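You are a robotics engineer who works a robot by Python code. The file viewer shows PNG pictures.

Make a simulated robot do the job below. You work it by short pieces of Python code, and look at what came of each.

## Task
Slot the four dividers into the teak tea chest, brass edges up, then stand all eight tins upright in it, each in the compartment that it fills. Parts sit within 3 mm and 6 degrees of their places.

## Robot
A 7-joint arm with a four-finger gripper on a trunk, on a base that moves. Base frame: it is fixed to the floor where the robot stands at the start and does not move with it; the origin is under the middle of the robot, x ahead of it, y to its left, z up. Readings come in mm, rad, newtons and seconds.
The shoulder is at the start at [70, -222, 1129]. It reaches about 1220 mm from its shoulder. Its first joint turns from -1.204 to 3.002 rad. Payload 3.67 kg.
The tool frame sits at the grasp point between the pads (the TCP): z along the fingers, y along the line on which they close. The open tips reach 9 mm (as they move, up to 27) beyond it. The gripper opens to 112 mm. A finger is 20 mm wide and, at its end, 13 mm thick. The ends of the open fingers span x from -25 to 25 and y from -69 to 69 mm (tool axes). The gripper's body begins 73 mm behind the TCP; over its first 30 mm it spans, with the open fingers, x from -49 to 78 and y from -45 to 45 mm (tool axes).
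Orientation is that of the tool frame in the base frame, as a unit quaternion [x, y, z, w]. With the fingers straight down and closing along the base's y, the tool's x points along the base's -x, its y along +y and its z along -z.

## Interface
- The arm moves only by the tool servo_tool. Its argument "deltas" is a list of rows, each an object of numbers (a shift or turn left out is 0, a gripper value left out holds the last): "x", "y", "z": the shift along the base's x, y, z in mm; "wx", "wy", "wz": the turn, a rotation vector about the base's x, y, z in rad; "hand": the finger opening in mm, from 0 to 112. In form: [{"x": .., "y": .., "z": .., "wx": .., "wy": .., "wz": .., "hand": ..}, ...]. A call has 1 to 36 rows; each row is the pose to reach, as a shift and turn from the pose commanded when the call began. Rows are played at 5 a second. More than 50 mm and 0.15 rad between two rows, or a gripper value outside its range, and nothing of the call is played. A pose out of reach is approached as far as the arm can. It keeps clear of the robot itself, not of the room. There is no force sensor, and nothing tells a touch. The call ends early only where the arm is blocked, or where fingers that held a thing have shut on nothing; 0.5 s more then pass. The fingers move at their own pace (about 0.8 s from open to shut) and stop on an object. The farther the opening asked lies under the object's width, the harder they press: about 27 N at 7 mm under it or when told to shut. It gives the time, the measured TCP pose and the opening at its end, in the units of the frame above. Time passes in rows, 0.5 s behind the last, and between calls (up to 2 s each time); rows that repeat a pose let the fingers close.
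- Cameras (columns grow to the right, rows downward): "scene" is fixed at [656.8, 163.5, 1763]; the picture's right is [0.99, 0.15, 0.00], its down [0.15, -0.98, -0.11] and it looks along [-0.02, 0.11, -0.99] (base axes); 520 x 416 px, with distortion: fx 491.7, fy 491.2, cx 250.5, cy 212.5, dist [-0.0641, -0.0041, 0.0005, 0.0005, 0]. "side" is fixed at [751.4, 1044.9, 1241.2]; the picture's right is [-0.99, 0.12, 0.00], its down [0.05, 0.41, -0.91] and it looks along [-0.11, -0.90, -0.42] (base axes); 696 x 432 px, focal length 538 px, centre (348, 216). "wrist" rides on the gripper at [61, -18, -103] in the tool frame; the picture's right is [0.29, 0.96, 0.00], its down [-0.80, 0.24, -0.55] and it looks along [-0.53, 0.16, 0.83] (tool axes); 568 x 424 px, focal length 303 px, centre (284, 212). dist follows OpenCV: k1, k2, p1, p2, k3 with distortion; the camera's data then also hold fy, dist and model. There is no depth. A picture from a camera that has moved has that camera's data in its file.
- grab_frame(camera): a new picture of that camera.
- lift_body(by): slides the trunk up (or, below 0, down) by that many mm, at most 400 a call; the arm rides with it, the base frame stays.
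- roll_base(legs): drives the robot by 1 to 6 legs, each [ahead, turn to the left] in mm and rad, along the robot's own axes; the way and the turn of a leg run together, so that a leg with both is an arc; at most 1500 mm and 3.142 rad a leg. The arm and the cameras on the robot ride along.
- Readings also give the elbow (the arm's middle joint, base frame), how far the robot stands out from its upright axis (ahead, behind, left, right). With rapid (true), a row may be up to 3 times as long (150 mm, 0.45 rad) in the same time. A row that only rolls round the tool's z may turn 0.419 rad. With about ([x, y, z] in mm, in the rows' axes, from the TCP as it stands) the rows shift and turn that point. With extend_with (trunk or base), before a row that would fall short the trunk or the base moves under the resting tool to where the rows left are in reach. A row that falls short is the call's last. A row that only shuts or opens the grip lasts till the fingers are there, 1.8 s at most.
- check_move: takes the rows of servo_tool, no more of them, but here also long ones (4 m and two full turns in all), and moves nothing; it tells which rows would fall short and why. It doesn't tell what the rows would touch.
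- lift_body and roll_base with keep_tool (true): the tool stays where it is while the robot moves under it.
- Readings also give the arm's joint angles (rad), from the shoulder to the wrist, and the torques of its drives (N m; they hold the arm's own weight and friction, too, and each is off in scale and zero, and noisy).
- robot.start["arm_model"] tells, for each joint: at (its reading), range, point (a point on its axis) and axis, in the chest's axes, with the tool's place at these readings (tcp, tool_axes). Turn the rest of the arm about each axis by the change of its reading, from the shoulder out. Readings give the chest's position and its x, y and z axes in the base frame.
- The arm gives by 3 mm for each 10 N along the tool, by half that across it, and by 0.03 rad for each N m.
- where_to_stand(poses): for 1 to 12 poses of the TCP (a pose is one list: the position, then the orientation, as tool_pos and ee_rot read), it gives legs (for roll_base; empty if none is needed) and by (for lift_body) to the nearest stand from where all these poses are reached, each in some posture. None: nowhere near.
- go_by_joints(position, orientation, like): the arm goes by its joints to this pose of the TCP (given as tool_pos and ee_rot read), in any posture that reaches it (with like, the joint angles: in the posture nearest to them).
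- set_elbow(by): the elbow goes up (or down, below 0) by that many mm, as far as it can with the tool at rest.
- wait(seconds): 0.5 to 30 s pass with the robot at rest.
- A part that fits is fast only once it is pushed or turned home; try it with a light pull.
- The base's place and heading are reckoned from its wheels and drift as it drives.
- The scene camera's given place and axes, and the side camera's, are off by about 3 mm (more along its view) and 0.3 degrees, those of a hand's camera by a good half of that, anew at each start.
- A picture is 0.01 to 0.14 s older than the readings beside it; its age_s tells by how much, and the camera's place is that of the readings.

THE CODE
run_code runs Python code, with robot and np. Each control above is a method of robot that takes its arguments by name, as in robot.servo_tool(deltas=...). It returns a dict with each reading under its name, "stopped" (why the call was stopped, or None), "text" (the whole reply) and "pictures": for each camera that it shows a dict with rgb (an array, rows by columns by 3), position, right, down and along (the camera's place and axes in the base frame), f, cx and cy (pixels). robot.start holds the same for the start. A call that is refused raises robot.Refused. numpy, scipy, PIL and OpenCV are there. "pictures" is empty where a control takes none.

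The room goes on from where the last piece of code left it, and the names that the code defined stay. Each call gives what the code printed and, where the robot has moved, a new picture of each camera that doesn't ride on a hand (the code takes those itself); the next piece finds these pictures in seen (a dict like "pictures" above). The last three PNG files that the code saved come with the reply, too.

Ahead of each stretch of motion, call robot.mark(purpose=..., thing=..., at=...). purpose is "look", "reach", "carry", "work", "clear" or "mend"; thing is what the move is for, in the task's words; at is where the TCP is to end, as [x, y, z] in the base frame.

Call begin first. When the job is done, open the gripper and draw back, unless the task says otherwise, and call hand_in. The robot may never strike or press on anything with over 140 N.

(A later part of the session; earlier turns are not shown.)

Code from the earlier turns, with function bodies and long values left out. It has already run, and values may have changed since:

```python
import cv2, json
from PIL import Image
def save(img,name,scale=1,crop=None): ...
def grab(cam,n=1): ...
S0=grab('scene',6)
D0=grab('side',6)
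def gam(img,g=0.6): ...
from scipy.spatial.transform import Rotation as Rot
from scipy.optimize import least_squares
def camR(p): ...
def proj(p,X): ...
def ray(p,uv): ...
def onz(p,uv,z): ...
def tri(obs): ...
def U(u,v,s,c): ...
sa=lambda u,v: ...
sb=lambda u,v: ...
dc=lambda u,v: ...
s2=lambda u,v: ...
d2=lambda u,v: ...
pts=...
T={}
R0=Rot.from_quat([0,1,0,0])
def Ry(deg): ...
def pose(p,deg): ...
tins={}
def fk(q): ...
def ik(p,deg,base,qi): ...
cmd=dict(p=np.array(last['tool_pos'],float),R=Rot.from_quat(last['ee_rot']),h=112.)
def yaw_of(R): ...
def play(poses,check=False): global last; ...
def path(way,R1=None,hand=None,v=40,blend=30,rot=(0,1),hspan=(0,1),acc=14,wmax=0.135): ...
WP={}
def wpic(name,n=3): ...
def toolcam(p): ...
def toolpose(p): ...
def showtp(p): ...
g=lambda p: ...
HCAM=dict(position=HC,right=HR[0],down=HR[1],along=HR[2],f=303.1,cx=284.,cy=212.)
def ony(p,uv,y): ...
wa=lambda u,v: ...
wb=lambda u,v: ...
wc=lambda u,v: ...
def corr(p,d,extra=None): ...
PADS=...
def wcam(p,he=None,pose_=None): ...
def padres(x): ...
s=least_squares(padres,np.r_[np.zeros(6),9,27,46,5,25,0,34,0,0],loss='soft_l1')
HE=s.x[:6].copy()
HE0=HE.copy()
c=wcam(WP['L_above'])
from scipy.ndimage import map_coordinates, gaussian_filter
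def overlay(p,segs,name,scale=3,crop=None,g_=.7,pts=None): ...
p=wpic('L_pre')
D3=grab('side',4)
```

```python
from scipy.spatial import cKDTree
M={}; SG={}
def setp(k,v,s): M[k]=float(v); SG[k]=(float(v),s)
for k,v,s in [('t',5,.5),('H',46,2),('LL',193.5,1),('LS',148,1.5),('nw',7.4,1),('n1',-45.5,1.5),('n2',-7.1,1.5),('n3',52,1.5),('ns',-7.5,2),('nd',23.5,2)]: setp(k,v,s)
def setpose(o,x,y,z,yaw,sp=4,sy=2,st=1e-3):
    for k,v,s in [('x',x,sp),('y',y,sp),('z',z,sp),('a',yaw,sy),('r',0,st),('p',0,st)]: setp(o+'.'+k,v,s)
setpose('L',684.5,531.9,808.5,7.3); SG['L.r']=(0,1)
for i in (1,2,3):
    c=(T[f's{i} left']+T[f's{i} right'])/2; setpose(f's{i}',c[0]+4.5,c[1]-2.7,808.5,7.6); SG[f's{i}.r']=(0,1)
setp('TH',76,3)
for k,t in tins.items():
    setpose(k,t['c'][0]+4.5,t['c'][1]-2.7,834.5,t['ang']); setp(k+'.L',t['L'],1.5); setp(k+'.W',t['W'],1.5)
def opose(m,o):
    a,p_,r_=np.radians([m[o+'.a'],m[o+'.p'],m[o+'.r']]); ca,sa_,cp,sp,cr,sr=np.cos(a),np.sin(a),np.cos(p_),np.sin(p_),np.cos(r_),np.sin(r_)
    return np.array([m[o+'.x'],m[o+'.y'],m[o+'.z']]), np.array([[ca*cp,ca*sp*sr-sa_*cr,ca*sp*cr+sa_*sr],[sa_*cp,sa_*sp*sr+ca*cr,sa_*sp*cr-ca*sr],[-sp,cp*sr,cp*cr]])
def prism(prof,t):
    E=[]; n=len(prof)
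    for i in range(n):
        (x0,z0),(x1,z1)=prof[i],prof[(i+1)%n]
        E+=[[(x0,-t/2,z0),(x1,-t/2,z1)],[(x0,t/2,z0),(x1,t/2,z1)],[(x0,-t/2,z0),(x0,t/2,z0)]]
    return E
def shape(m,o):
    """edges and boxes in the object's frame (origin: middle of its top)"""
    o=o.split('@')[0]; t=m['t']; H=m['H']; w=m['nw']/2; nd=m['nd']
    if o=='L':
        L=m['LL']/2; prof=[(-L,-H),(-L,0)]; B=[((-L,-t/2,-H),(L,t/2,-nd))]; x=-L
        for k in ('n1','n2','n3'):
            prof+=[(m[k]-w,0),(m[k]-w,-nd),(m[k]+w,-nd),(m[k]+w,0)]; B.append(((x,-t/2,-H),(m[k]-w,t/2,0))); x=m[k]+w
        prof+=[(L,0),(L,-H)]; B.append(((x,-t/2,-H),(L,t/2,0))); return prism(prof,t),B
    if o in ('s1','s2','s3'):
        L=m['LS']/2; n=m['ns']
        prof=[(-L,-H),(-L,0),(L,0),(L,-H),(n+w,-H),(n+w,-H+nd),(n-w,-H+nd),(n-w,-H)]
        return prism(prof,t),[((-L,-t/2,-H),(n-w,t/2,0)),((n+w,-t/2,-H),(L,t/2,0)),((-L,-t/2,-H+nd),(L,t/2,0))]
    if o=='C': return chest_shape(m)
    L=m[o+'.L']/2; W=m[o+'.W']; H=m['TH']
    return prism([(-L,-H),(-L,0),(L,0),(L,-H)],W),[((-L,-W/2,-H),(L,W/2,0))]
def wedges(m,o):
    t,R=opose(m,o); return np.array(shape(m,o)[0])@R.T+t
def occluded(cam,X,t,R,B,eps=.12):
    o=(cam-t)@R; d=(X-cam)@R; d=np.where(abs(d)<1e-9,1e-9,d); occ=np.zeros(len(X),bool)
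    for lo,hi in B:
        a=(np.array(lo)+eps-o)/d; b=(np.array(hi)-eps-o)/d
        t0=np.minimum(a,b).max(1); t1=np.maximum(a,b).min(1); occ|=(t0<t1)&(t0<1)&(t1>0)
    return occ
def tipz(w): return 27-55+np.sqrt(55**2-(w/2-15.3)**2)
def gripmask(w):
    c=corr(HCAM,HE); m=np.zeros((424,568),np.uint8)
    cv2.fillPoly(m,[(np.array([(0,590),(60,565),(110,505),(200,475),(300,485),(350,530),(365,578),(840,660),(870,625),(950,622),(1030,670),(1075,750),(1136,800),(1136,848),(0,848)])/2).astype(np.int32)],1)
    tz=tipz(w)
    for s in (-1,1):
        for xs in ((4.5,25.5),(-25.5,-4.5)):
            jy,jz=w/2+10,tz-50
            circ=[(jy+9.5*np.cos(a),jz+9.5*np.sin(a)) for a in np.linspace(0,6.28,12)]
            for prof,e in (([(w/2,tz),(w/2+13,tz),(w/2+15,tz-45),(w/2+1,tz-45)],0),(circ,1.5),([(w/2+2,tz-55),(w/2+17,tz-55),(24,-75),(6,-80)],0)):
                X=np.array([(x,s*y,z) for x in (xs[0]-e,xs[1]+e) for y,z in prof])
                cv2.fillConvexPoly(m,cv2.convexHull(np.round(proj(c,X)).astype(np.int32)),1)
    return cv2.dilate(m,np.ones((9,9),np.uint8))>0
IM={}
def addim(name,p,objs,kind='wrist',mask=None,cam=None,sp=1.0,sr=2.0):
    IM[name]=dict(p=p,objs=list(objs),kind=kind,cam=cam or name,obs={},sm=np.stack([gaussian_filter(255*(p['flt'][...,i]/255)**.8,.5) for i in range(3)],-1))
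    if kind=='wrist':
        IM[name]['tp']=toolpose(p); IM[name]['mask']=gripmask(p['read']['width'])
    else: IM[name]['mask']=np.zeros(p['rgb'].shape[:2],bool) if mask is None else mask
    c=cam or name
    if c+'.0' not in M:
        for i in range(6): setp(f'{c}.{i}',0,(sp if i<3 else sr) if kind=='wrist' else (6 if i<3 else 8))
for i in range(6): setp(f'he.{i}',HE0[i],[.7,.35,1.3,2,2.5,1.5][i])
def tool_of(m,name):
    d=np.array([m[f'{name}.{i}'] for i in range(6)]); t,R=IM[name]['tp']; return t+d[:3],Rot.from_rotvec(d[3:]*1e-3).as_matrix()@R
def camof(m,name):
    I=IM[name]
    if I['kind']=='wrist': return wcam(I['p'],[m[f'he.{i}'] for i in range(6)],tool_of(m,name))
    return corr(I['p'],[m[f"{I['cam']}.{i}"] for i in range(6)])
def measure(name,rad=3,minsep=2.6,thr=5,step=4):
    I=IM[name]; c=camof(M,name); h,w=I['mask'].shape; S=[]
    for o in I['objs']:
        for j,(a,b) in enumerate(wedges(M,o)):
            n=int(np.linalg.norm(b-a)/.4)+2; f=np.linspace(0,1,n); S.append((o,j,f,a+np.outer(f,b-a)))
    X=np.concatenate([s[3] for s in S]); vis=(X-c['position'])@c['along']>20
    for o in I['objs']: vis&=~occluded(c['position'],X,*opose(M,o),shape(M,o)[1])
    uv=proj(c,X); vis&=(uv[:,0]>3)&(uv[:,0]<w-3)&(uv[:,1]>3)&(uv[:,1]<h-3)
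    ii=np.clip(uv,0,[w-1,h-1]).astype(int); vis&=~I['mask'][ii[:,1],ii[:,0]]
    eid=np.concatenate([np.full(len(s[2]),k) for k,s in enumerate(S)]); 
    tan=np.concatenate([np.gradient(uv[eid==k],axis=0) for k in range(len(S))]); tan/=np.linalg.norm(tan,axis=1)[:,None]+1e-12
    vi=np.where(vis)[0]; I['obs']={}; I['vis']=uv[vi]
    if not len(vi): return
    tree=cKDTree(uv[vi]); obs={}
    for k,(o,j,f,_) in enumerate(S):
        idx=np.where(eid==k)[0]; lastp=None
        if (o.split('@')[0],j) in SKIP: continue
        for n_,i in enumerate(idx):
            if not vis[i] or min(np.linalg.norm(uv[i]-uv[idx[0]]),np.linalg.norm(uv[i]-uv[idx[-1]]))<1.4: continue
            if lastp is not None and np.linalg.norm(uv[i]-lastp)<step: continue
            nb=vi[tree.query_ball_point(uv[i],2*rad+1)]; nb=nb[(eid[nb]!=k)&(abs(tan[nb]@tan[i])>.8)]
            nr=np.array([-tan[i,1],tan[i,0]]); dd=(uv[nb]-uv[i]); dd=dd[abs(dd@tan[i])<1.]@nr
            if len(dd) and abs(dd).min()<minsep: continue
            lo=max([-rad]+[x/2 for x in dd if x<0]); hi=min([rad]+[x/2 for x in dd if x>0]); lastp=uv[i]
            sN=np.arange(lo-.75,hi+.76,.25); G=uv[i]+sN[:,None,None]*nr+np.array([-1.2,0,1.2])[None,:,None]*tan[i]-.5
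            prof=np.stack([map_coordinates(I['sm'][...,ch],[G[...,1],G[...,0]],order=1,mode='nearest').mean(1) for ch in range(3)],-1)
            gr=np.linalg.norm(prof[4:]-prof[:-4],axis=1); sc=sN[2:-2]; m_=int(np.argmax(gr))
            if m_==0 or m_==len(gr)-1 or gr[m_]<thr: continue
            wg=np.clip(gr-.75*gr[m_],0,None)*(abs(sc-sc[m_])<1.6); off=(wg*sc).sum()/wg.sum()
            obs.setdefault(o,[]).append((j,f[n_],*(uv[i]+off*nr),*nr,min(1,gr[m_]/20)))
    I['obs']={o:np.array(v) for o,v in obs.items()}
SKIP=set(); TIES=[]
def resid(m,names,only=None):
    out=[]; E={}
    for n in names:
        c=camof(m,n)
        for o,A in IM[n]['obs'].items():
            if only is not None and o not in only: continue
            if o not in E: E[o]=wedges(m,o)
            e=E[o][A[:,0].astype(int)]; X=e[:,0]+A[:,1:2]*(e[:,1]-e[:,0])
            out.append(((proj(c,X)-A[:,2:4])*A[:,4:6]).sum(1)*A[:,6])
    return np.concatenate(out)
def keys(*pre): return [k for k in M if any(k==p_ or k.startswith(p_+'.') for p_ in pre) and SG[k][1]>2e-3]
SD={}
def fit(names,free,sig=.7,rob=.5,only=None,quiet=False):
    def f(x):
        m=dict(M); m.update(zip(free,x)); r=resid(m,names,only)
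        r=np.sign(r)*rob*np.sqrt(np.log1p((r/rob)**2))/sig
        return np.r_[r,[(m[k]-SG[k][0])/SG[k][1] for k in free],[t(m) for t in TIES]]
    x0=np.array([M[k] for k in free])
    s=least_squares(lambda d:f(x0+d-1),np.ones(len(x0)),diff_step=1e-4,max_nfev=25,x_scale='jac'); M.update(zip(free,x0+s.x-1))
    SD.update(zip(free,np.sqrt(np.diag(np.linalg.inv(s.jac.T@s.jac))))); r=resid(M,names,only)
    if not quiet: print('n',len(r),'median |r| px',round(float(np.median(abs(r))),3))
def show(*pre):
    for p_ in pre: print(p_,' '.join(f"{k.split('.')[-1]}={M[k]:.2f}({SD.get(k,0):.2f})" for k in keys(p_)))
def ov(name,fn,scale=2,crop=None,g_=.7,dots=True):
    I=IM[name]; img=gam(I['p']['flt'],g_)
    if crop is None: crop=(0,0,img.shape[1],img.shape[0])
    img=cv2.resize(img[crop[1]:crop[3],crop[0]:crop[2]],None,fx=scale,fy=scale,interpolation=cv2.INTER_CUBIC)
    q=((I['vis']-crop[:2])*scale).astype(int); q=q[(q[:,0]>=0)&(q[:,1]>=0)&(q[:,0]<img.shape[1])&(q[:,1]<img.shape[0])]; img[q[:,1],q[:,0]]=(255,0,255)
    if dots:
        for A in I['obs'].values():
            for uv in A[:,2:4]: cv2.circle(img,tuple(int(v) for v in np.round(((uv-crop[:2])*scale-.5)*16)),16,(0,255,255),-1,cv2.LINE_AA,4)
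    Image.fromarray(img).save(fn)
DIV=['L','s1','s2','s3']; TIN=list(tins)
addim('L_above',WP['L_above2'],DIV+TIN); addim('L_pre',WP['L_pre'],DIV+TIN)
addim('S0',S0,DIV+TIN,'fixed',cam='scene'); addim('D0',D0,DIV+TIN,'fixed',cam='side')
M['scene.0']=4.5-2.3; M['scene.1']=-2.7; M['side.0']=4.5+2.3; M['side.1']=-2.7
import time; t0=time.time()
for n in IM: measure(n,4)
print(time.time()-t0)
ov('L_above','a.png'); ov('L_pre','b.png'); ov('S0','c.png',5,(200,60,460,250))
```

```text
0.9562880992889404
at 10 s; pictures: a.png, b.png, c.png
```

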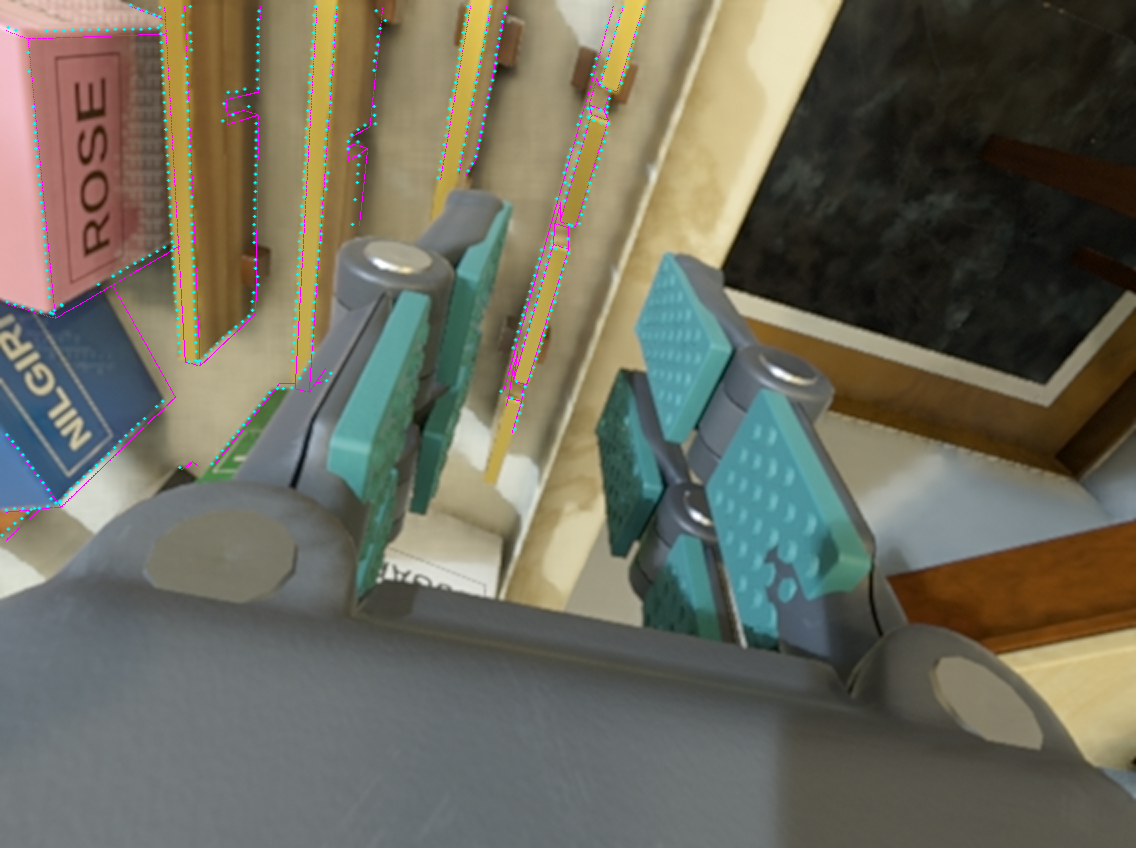

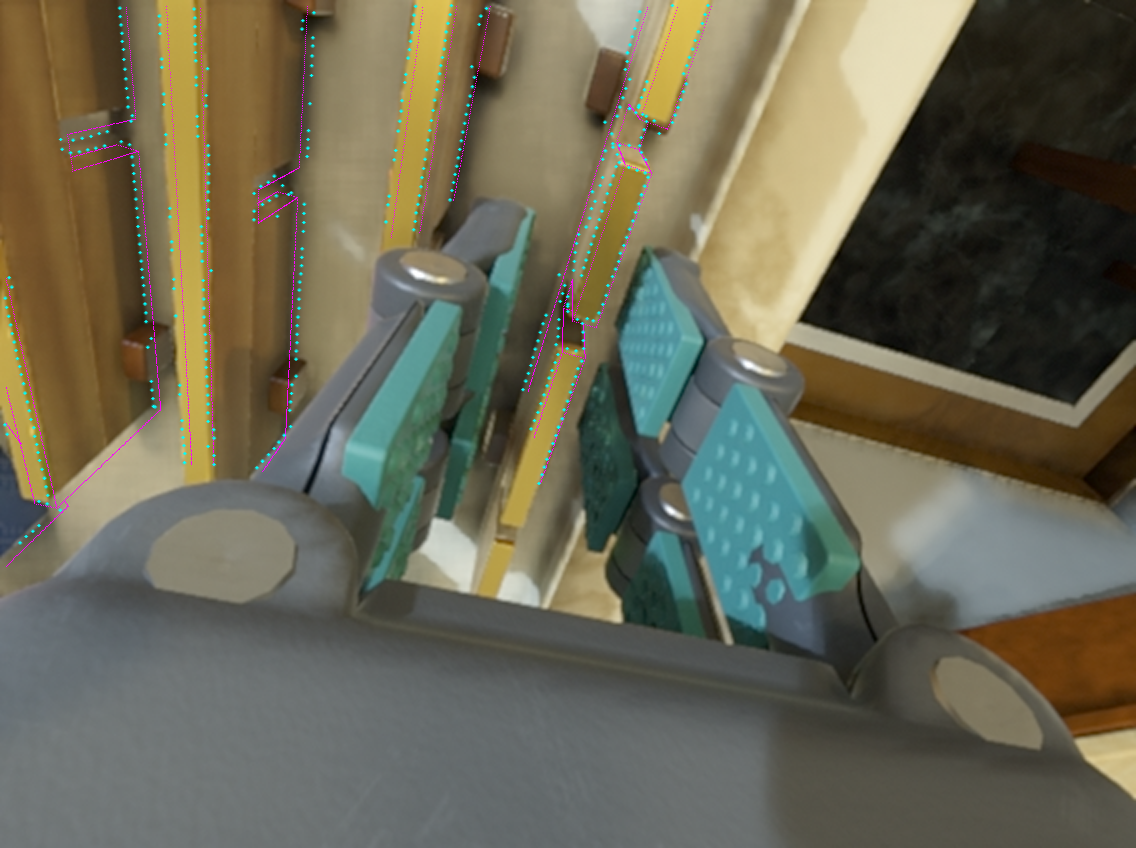

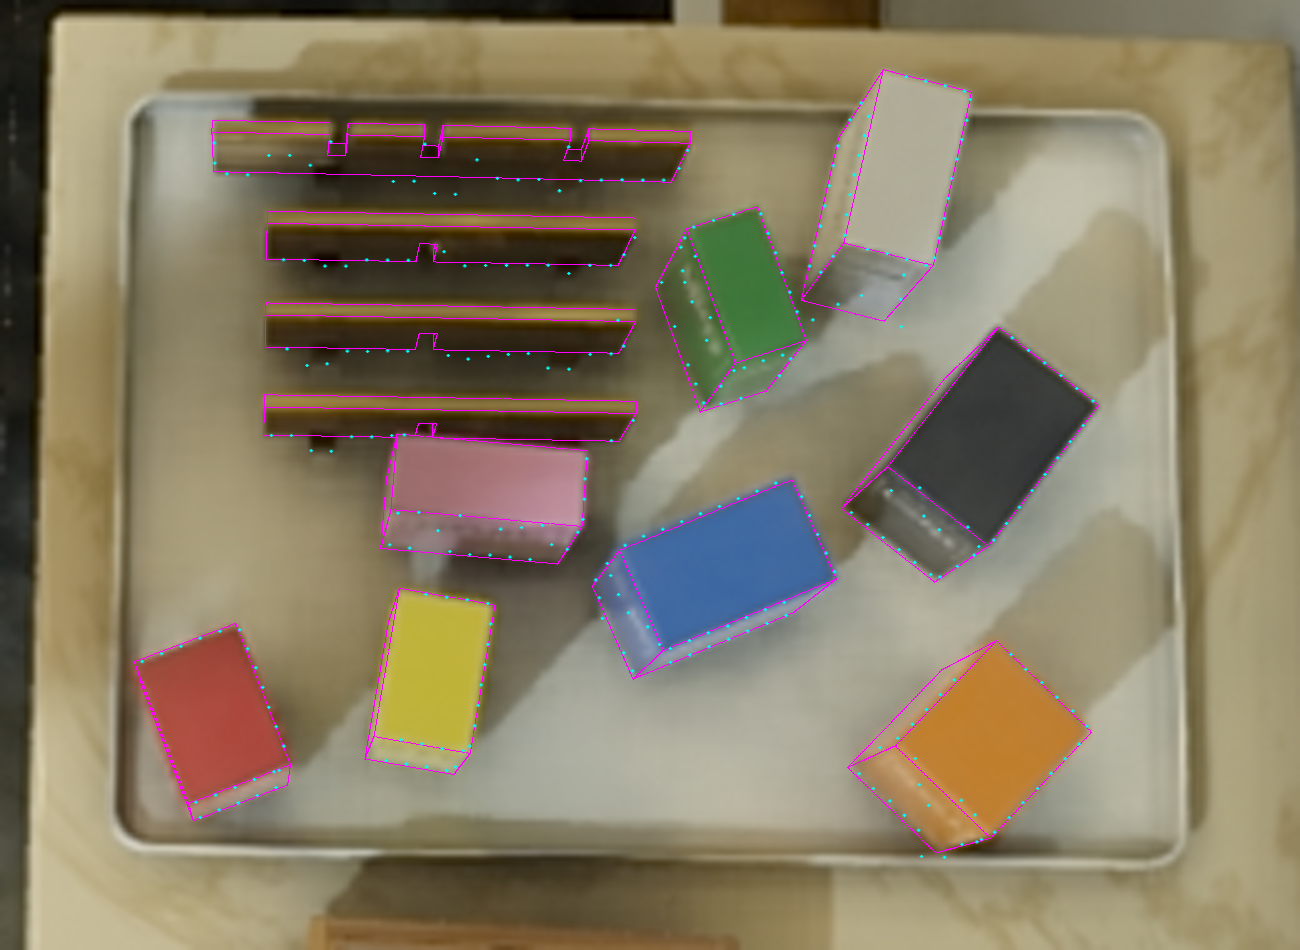

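```python
EAST=['blue','pink','black','white']; WEST=['red','green','orange','yellow']
TIES.clear()
def tie(a,b,s=.02): TIES.append(lambda m:(m[a]-m[b])/s)
for k in TIN[1:]: tie(k+'.z',TIN[0]+'.z')
for k in DIV[1:]: tie(k+'.z','L.z',.05)
for col in (EAST,WEST):
    for k in col[1:]: tie(k+'.L',col[0]+'.L',.1)
for a,b in zip(EAST,WEST): tie(a+'.W',b+'.W',.1)
TIES.append(lambda m:(m['red.z']-m['TH']-m['L.z']+m['H'])/.2)
M['TH']=72; SG['TH']=(72,3)
SHP=['t','H','LL','LS','nw','n1','n2','n3','ns','nd','TH']
t0=time.time()
for rad,rob in ((5,1.5),(3,1),(2.5,.6),(2,.5)):
    for n in IM: measure(n,rad if IM[n]['kind']=='wrist' else min(rad,2),minsep=2.6 if IM[n]['kind']=='wrist' else 2.0,step=4 if IM[n]['kind']=='wrist' else 3)
    fit(list(IM),keys(*SHP,*DIV,*TIN,'scene','side','he','L_above','L_pre'),rob=rob)
print(time.time()-t0)
show(*SHP,*DIV,*TIN,'scene','side','he','L_above','L_pre')
ov('L_pre','a.png'); ov('D0','b.png',3,(90,170,490,432)); ov('S0','c.png',5,(200,60,460,250))
def intool(o,n):
    t,R=tool_of(M,n); a,Q=opose(M,o); d=R.T@(a-t); e=(Rot.from_matrix(R@R0.as_matrix().T).inv()*Rot.from_matrix(Q)).as_euler('ZYX',degrees=True)
    print(o,'in tool',d,'yaw,pitch,roll',e); return d,e
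def toolerr(n):
    t,R=tool_of(M,n); c=IM[n]['p']['cmd']; print(n,'tool',t,'vs cmd',t-c['p'],1000*(Rot.from_matrix(R)*c['R'].inv()).as_rotvec(),'vs read',t-IM[n]['p']['read']['tool_pos'],'vs cam',t-IM[n]['tp'][0])
intool('L','L_pre'); toolerr('L_above'); toolerr('L_pre')
```

```text
n 2594 median |r| px 0.272
n 2620 median |r| px 0.243
n 2604 median |r| px 0.23
n 2600 median |r| px 0.224
20.949676275253296
t t=5.78(0.04)
H H=45.53(0.23)
LL LL=193.95(0.79)
LS LS=148.01(0.63)
nw nw=7.40(0.17)
n1 n1=-44.89(0.46)
n2 n2=-6.79(0.48)
n3 n3=52.00(0.55)
ns ns=-5.01(0.38)
nd nd=23.02(0.44)
TH TH=70.71(0.30)
L x=684.12(0.88) y=532.23(0.69) z=808.76(0.94) a=7.45(0.11) r=-0.18(0.13)
s1 x=689.20(0.88) y=494.52(0.67) z=808.74(0.94) a=7.50(0.16) r=0.24(0.14)
s2 x=691.13(0.87) y=456.50(0.67) z=808.75(0.94) a=7.51(0.12) r=3.72(0.19)
s3 x=699.00(0.82) y=419.16(0.70) z=808.74(0.94) a=7.41(0.13) r=-0.03(0.19)
red x=623.68(0.92) y=278.25(0.98) z=834.21(0.92) a=-60.19(0.68) L=56.89(0.30) W=42.69(0.35)
white x=863.72(0.96) y=534.35(0.83) z=834.21(0.92) a=83.97(0.29) L=73.03(0.29) W=36.78(0.25)
black x=908.29(1.03) y=431.21(0.84) z=834.21(0.92) a=59.56(0.48) L=72.93(0.29) W=50.18(0.33)
blue x=812.25(0.89) y=364.95(0.80) z=834.21(0.92) a=30.09(0.40) L=72.99(0.28) W=42.70(0.35)
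orange x=921.41(1.10) y=313.80(0.98) z=834.21(0.92) a=54.25(0.61) L=56.86(0.30) W=50.20(0.33)
green x=806.68(0.87) y=477.35(0.73) z=834.21(0.92) a=-64.20(0.41) L=56.87(0.30) W=29.59(0.27)
pink x=716.37(0.79) y=384.79(0.75) z=834.21(0.92) a=3.14(0.20) L=73.02(0.28) W=29.63(0.27)
yellow x=705.64(0.89) y=307.57(0.92) z=834.21(0.92) a=87.91(0.92) L=56.91(0.31) W=36.78(0.27)
scene 0=0.09(3.30) 1=-5.86(2.84) 2=1.39(3.02) 3=2.62(2.78) 4=0.23(3.20) 5=-4.43(2.15)
side 0=10.82(1.78) 1=-7.50(1.83) 2=0.57(1.73) 3=3.80(1.51) 4=0.50(1.30) 5=-7.29(2.21)
he 0=-2.08(0.63) 1=2.73(0.34) 2=-1.13(0.95) 3=-0.64(1.56) 4=0.32(1.73) 5=-0.23(1.41)
L_above 0=0.00(0.65) 1=-0.09(0.63) 2=-0.27(0.68) 3=0.34(1.46) 4=0.87(1.57) 5=1.35(1.39)
L_pre 0=0.53(0.64) 1=1.03(0.61) 2=0.33(0.66) 3=0.34(1.48) 4=-0.43(1.55) 5=0.79(1.40)
L in tool [0.81 2.26 9.65] yaw,pitch,roll [-0.2  -0.06 -0.09]
L_above tool [682.19 531.74 894.46] vs cmd [ 2.19  0.74 -0.54] [0.07 0.35 0.9 ] vs read [1.99 0.04 1.66] vs cam [ 0.   -0.09 -0.27]
L_pre tool [685.22 530.11 818.4 ] vs cmd [ 2.92 -1.09  1.4 ] [-1.56  0.88  5.98] vs read [ 0.42 -0.19 -0.1 ] vs cam [0.53 1.03 0.33]
at 10 s; pictures: a.png, b.png, c.png
```

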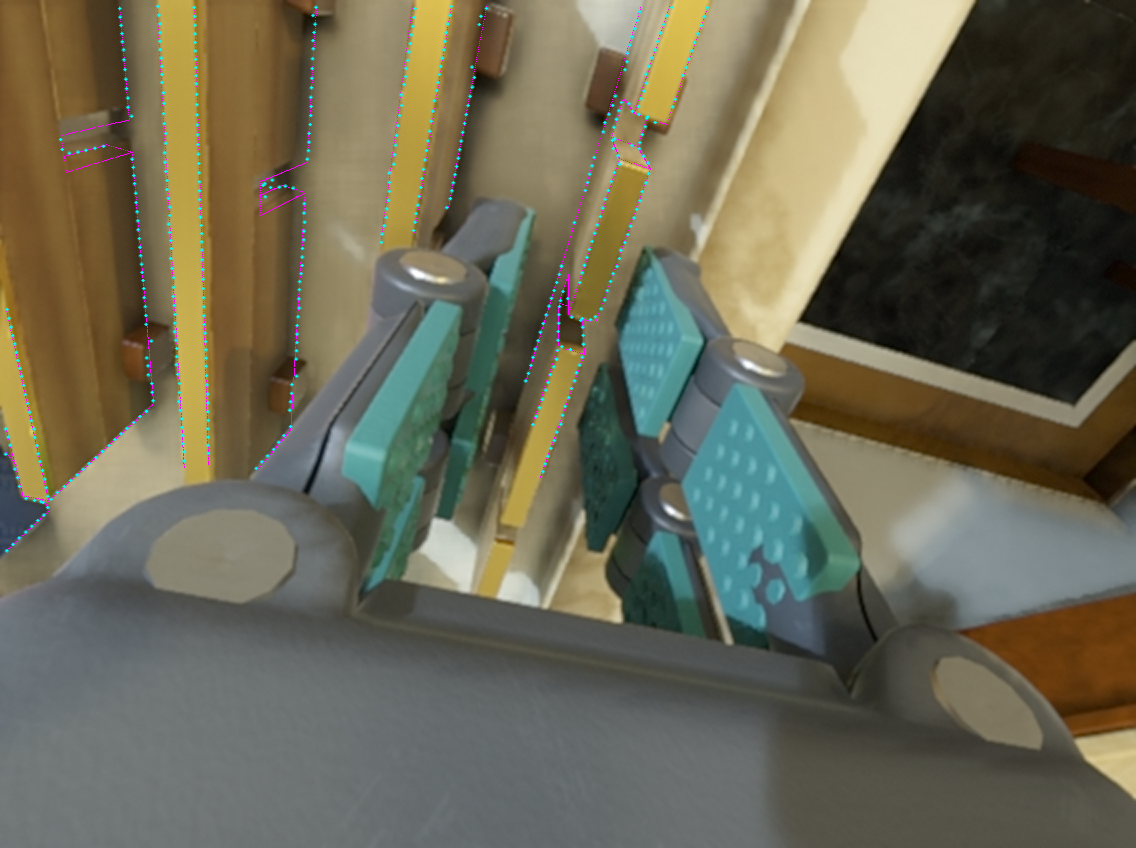

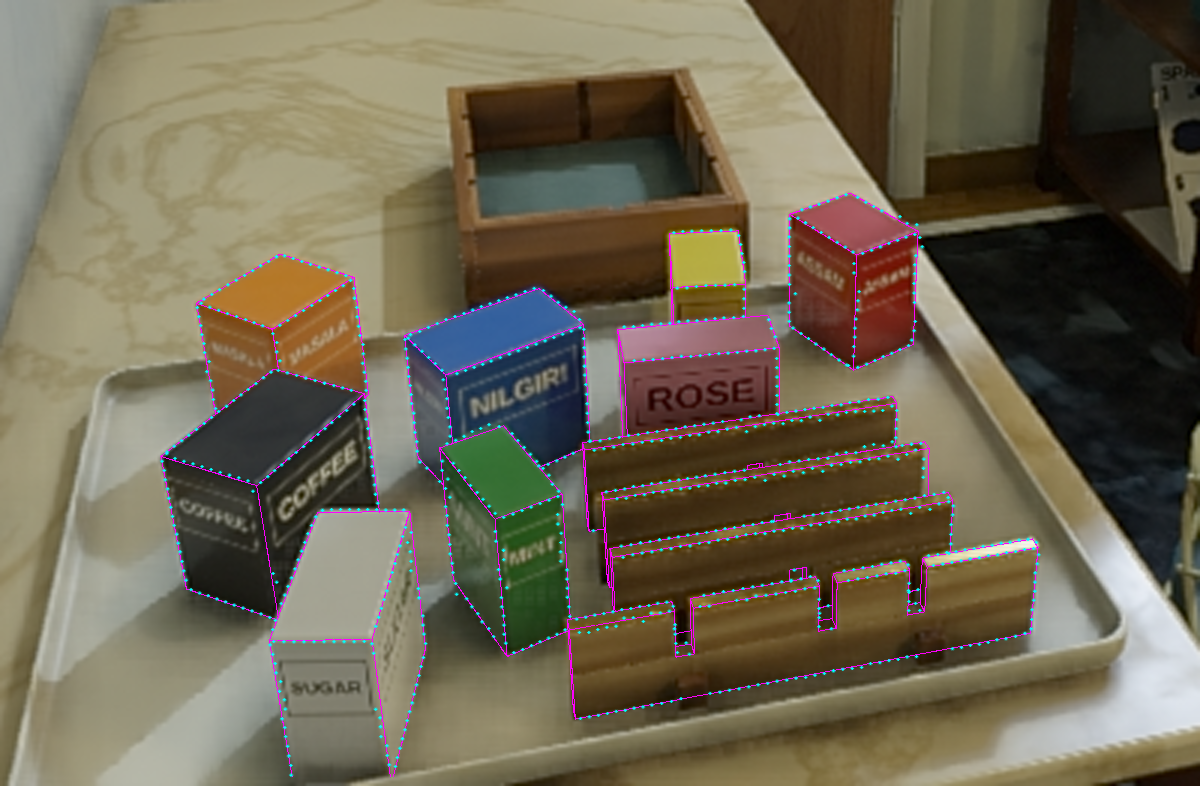

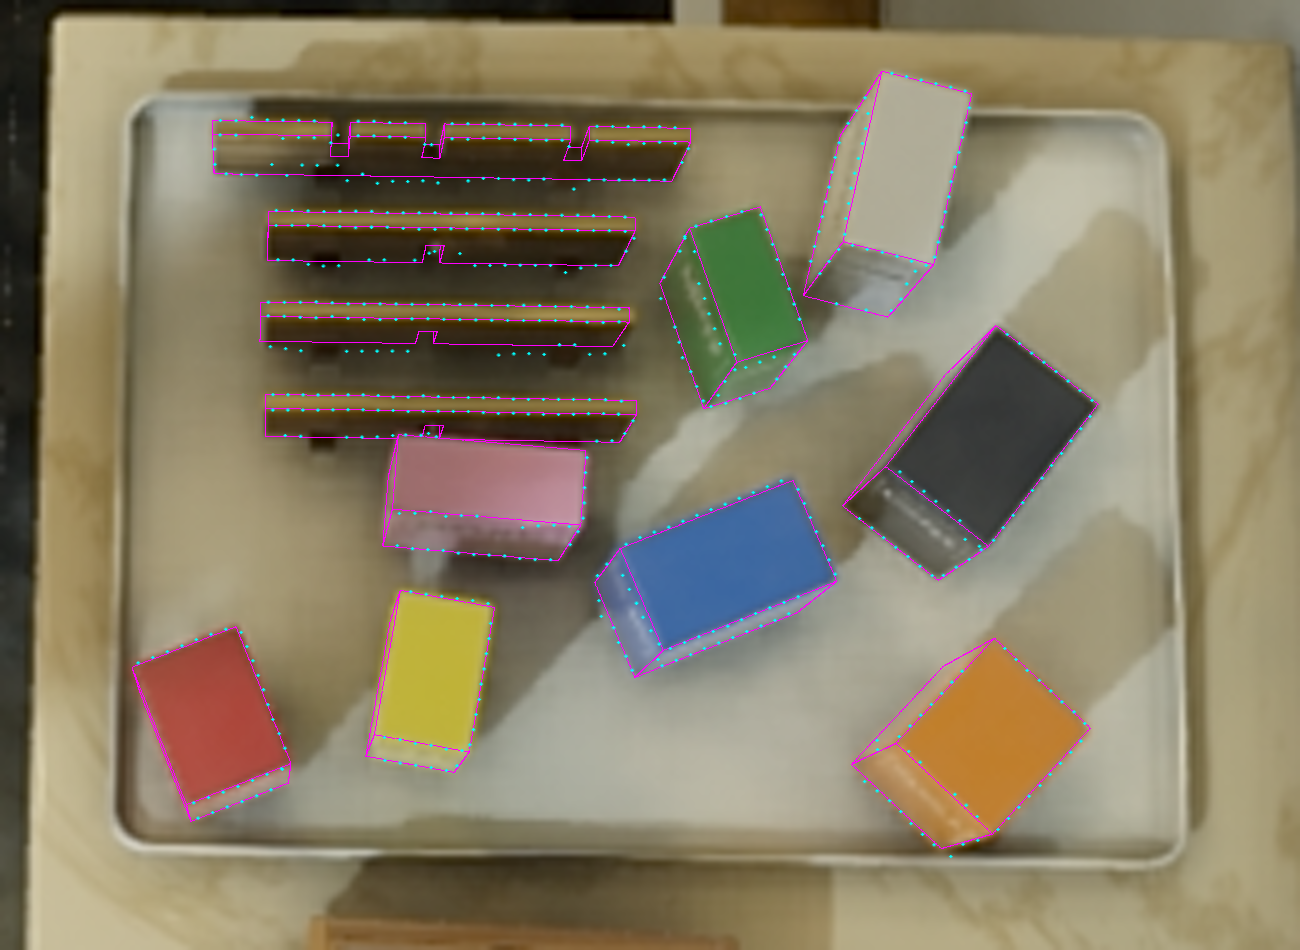

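```python
setp('ns',-8.05,.2)
for i in (1,2,3): setp(f's{i}.r',0,1e-3)
setp('L.r',0,1e-3); M['s2.x']=694.1; M['s2.y']=456.9
for k,v,s in [('cX',164.5,2),('cY',210,2),('ix',141,2),('iy',187,2),('gd',4.5,1),('gw',7.6,1),('lz',1,2),('cd',50,4),('ch',56,4)]: setp(k,v,s)
CSH=['cX','cY','ix','iy','gd','gw','lz','cd','ch']
setpose('C',765.5,112,815,5.3)
def chest_shape(m):
    X,Y,ix,iy,gd,w,lz,cd,ch=m['cX']/2,m['cY']/2,m['ix']/2,m['iy']/2,m['gd'],m['gw']/2,m['lz'],m['cd'],m['ch']
    E=[]; B=[((-X,-Y,-ch),(X,Y,-cd))]
    O=[(-X,-Y),(X,-Y),(X,Y),(-X,Y)]
    for i in range(4):
        a,b=O[i],O[(i+1)%4]; E+=[[(*a,0),(*b,0)],[(*a,0),(*a,-ch)],[(*a,-ch),(*b,-ch)]]
    gy=[-m['n3'],-m['n2'],-m['n1']]; gx=m['ns']
    P=[(-ix,-iy),(gx-w,-iy),(gx-w,-iy-gd),(gx+w,-iy-gd),(gx+w,-iy),(ix,-iy)]
    for y in gy: P+=[(ix,y-w),(ix+gd,y-w),(ix+gd,y+w),(ix,y+w)]
    P+=[(ix,iy),(gx+w,iy),(gx+w,iy+gd),(gx-w,iy+gd),(gx-w,iy),(-ix,iy)]
    for y in gy[::-1]: P+=[(-ix,y+w),(-ix-gd,y+w),(-ix-gd,y-w),(-ix,y-w)]
    for i in range(len(P)):
        a,b=P[i],P[(i+1)%len(P)]; E+=[[(*a,-lz),(*b,-lz)],[(*a,-lz),(*a,-cd)],[(*a,-cd),(*b,-cd)]]
    B+=[((-X,-Y,-ch),(-ix-gd,Y,0)),((ix+gd,-Y,-ch),(X,Y,0)),((-X,-Y,-ch),(X,-iy-gd,0)),((-X,iy+gd,-ch),(X,Y,0))]
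    ys=[-Y]+[v for y in gy for v in (y-w,y+w)]+[Y]
    for a,b in zip(ys[::2],ys[1::2]): B+=[((-X,a,-ch),(-ix,b,-lz)),((ix,a,-ch),(X,b,-lz))]
    for a,b in ((-X,gx-w),(gx+w,X)): B+=[((a,-Y,-ch),(b,-iy,-lz)),((a,iy,-ch),(b,Y,-lz))]
    return E,B
for n in ('S0','D0'): IM[n]['objs'].append('C')
cs,cd_=camof(M,'S0'),camof(M,'D0')
Cc=np.array([tri([(cs,pts[k][0]),(cd_,pts[k][1])])[0] for k in ('chest NW','chest NE','chest SE','chest SW')]); print(Cc,Cc.mean(0))
setpose('C',*Cc.mean(0),5.2)
def meas(names,rad):
    for n in names:
        w=IM[n]['kind']=='wrist'; measure(n,rad if w else min(rad,2),minsep=2.6 if w else 2.0,step=4 if w else 3,thr=4)
for rad,rob in ((3,1),(2,.6),(2,.5)):
    meas(IM,rad); fit(list(IM),keys(*SHP,*DIV,*TIN,*CSH,'C','scene','side','he','L_above','L_pre'),rob=rob)
show(*SHP,*CSH,'C',*DIV,'he'); intool('L','L_pre')
ov('L_pre','a.png'); ov('D0','b.png',10,(230,185,350,280),g_=.5); ov('S0','c.png',8,(240,230,370,370),g_=.5)
```

```text
[[672.8  208.74 813.89]
 [837.01 224.54 814.  ]
 [856.47  13.64 813.37]
 [691.85  -0.39 814.01]] [764.53 111.63 813.82]
n 2990 median |r| px 0.221
n 2974 median |r| px 0.213
n 2977 median |r| px 0.211
t t=5.73(0.04)
H H=45.50(0.17)
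LL LL=193.93(0.77)
LS LS=148.07(0.52)
nw nw=7.33(0.13)
n1 n1=-44.85(0.43)
n2 n2=-6.89(0.44)
n3 n3=51.86(0.50)
ns ns=-7.96(0.15)
nd nd=23.16(0.32)
TH TH=70.56(0.28)
cX cX=164.81(0.66)
cY cY=210.99(0.75)
ix ix=141.53(0.48)
iy iy=188.09(0.79)
gd gd=4.29(0.51)
gw gw=7.56(0.80)
lz lz=-0.63(0.43)
cd cd=46.26(0.65)
ch ch=57.34(0.57)
C x=764.36(1.03) y=111.84(1.17) z=814.38(0.98) a=5.36(0.15)
L x=684.11(0.85) y=532.11(0.67) z=808.92(0.91) a=7.45(0.11)
s1 x=689.48(0.83) y=494.67(0.66) z=808.92(0.91) a=7.57(0.15)
s2 x=694.07(0.77) y=456.95(0.66) z=808.91(0.91) a=7.54(0.12)
s3 x=698.74(0.77) y=419.24(0.67) z=808.90(0.91) a=7.40(0.13)
he 0=-2.01(0.62) 1=2.72(0.34) 2=-1.00(0.93) 3=-0.59(1.33) 4=-0.11(1.71) 5=-0.18(1.40)
L in tool [0.73 2.18 9.48] yaw,pitch,roll [-0.19 -0.04  0.08]
at 10 s; pictures: a.png, b.png, c.png
```

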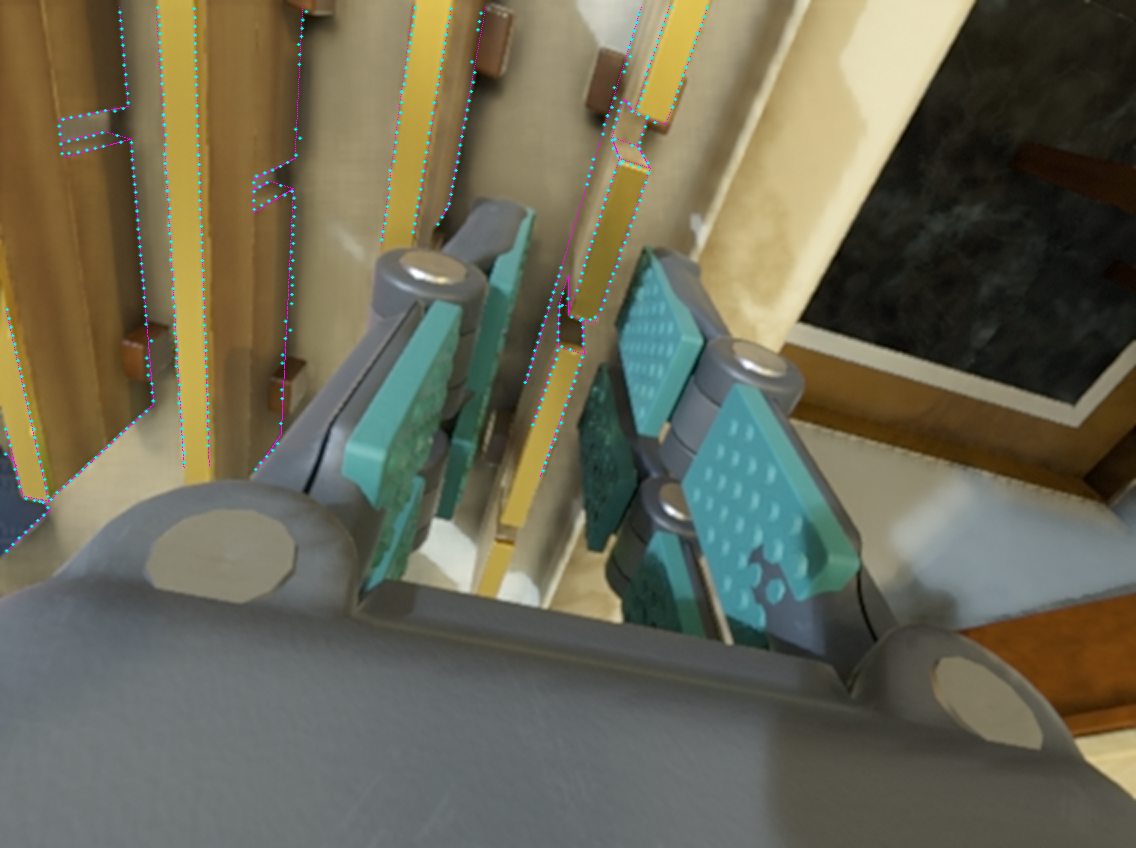

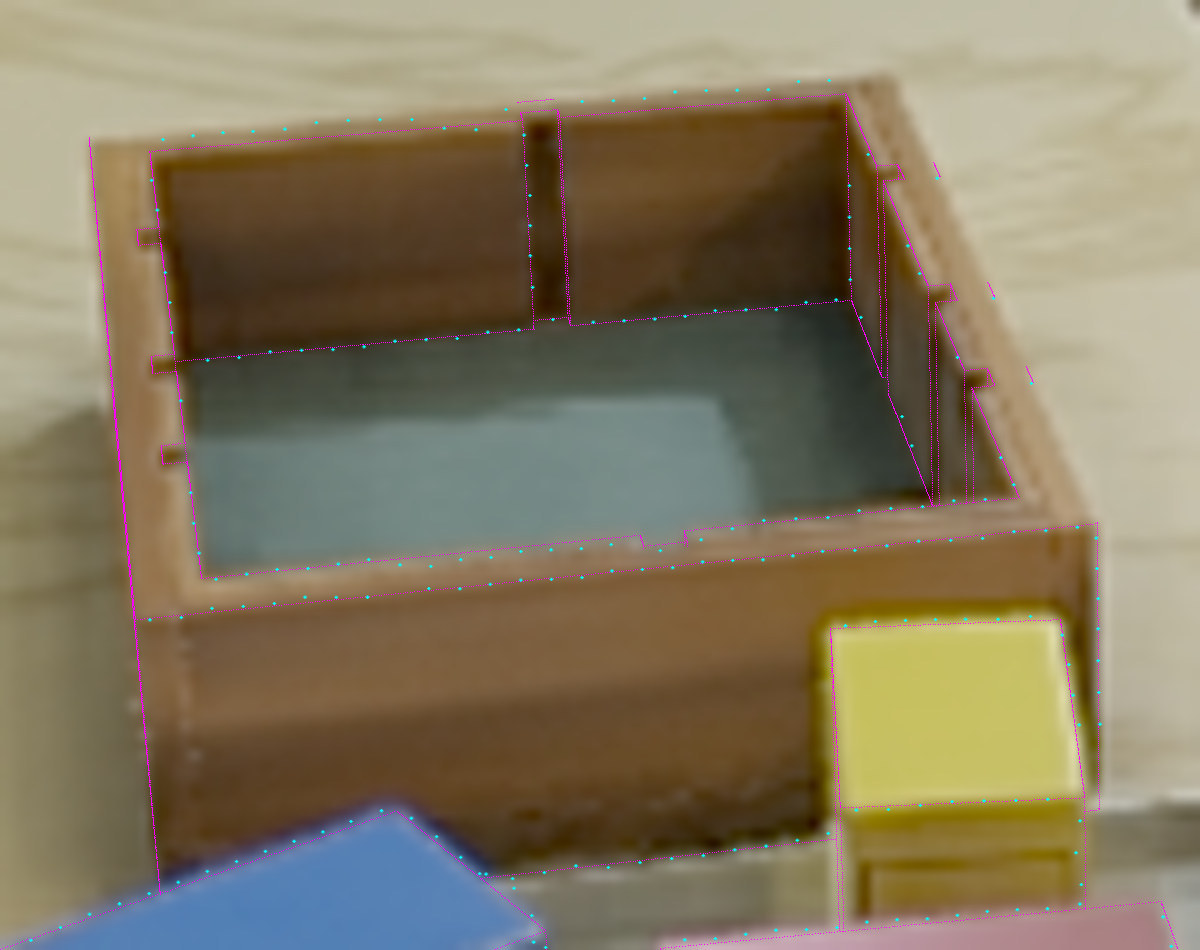

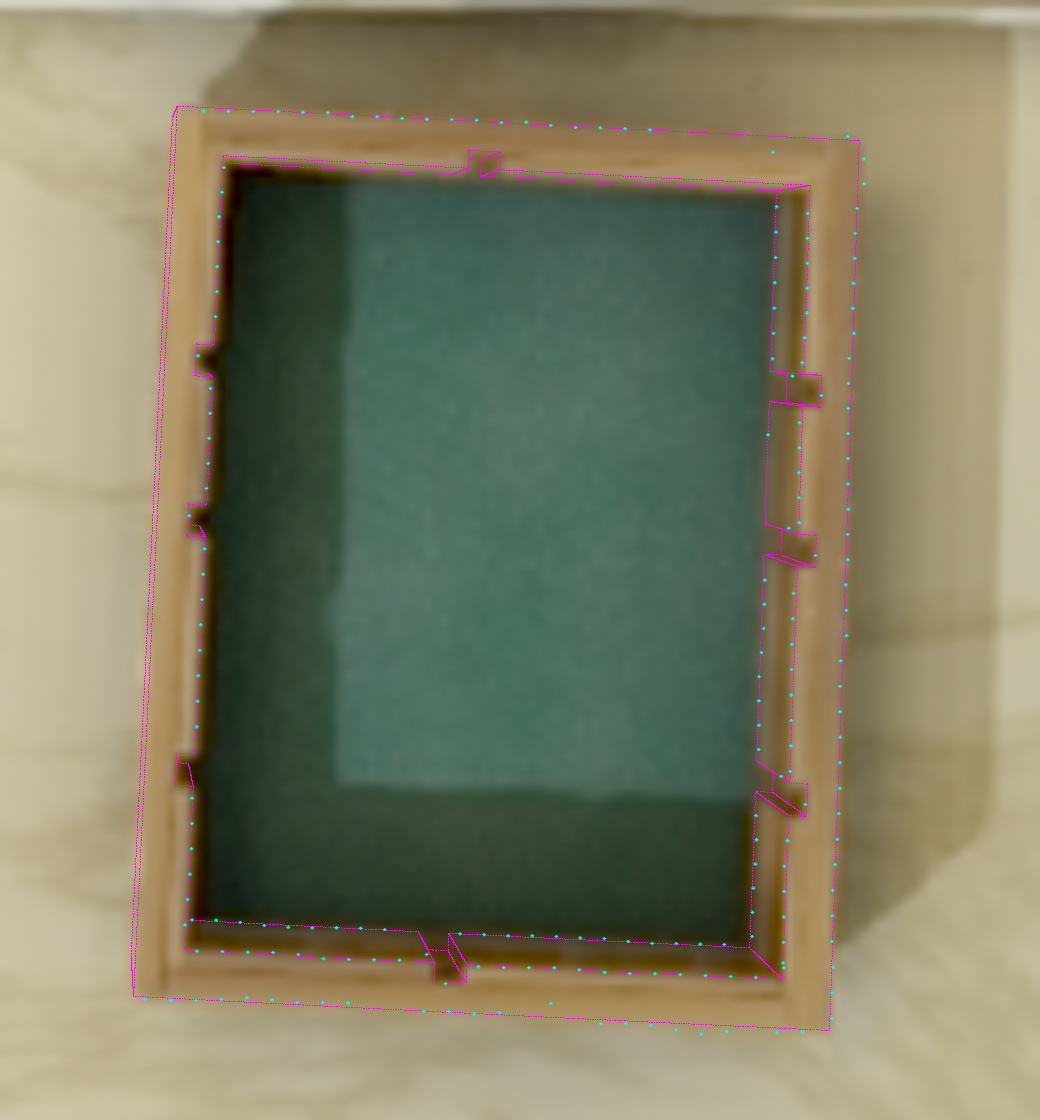

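```python
setp('lz',0,1e-3)
robot.mark(purpose='reach',thing='long divider',at=[682,533.2,817])
pg=cmd['p']+Ry(7.3).apply([0,2.0,0])
r=play([(pg,cmd['R'],14),(pg,cmd['R'],0)])
p=wpic('L_grip'); showtp(p); save(gam(p['flt'],.8),'a.png',2)
if 1.5<r['width']<8:
    robot.mark(purpose='carry',thing='long divider',at=[756.4,111,823])
    pp=path([pg+[0,0,103],[750,165,920]],Ry(-84.6),blend=55,rot=(.2,.98))
    play(pp,check=True); r=play(pp)
    p=wpic('L_hi'); showtp(p); save(gam(p['flt'],.8),'b.png',2)
```

```text
t 10.9 rows 2 stopped None pos [684.1, 532.1, 817.0] err [ 2.05 -1.08  0.  ] rot err mrad [ 0.   -0.   -5.32] w 5.9
  q [1.705, 0.284, 1.211, 1.546, 1.714, 1.257, -1.447] tau [49.84, -0.85, 19.43, 0.3, -0.13, 0.06, 0.14] trunk [-577.0, 263.0]
tool from cam [683.49 532.22 817.12] err [ 1.45 -0.97  0.12] rot err [-1.81  2.34 -3.09]
17 every row is in reach
t 15.5 rows 17 stopped None pos [751.5, 164.4, 920.4] err [ 1.5 -0.6  0.4] rot err mrad [-4.31  1.21  2.  ] w 5.9
  q [2.042, 1.005, 1.03, 2.136, 1.71, 1.332, -0.019] tau [34.96, -13.68, 18.61, -0.02, -0.14, 0.13, -0.05] trunk [-577.0, 263.0]
tool from cam [747.91 166.19 919.89] err [-2.09  1.19 -0.11] rot err [-1.27 -0.53  3.6 ]
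at 16 s; pictures: scene, side, a.png, b.png
```

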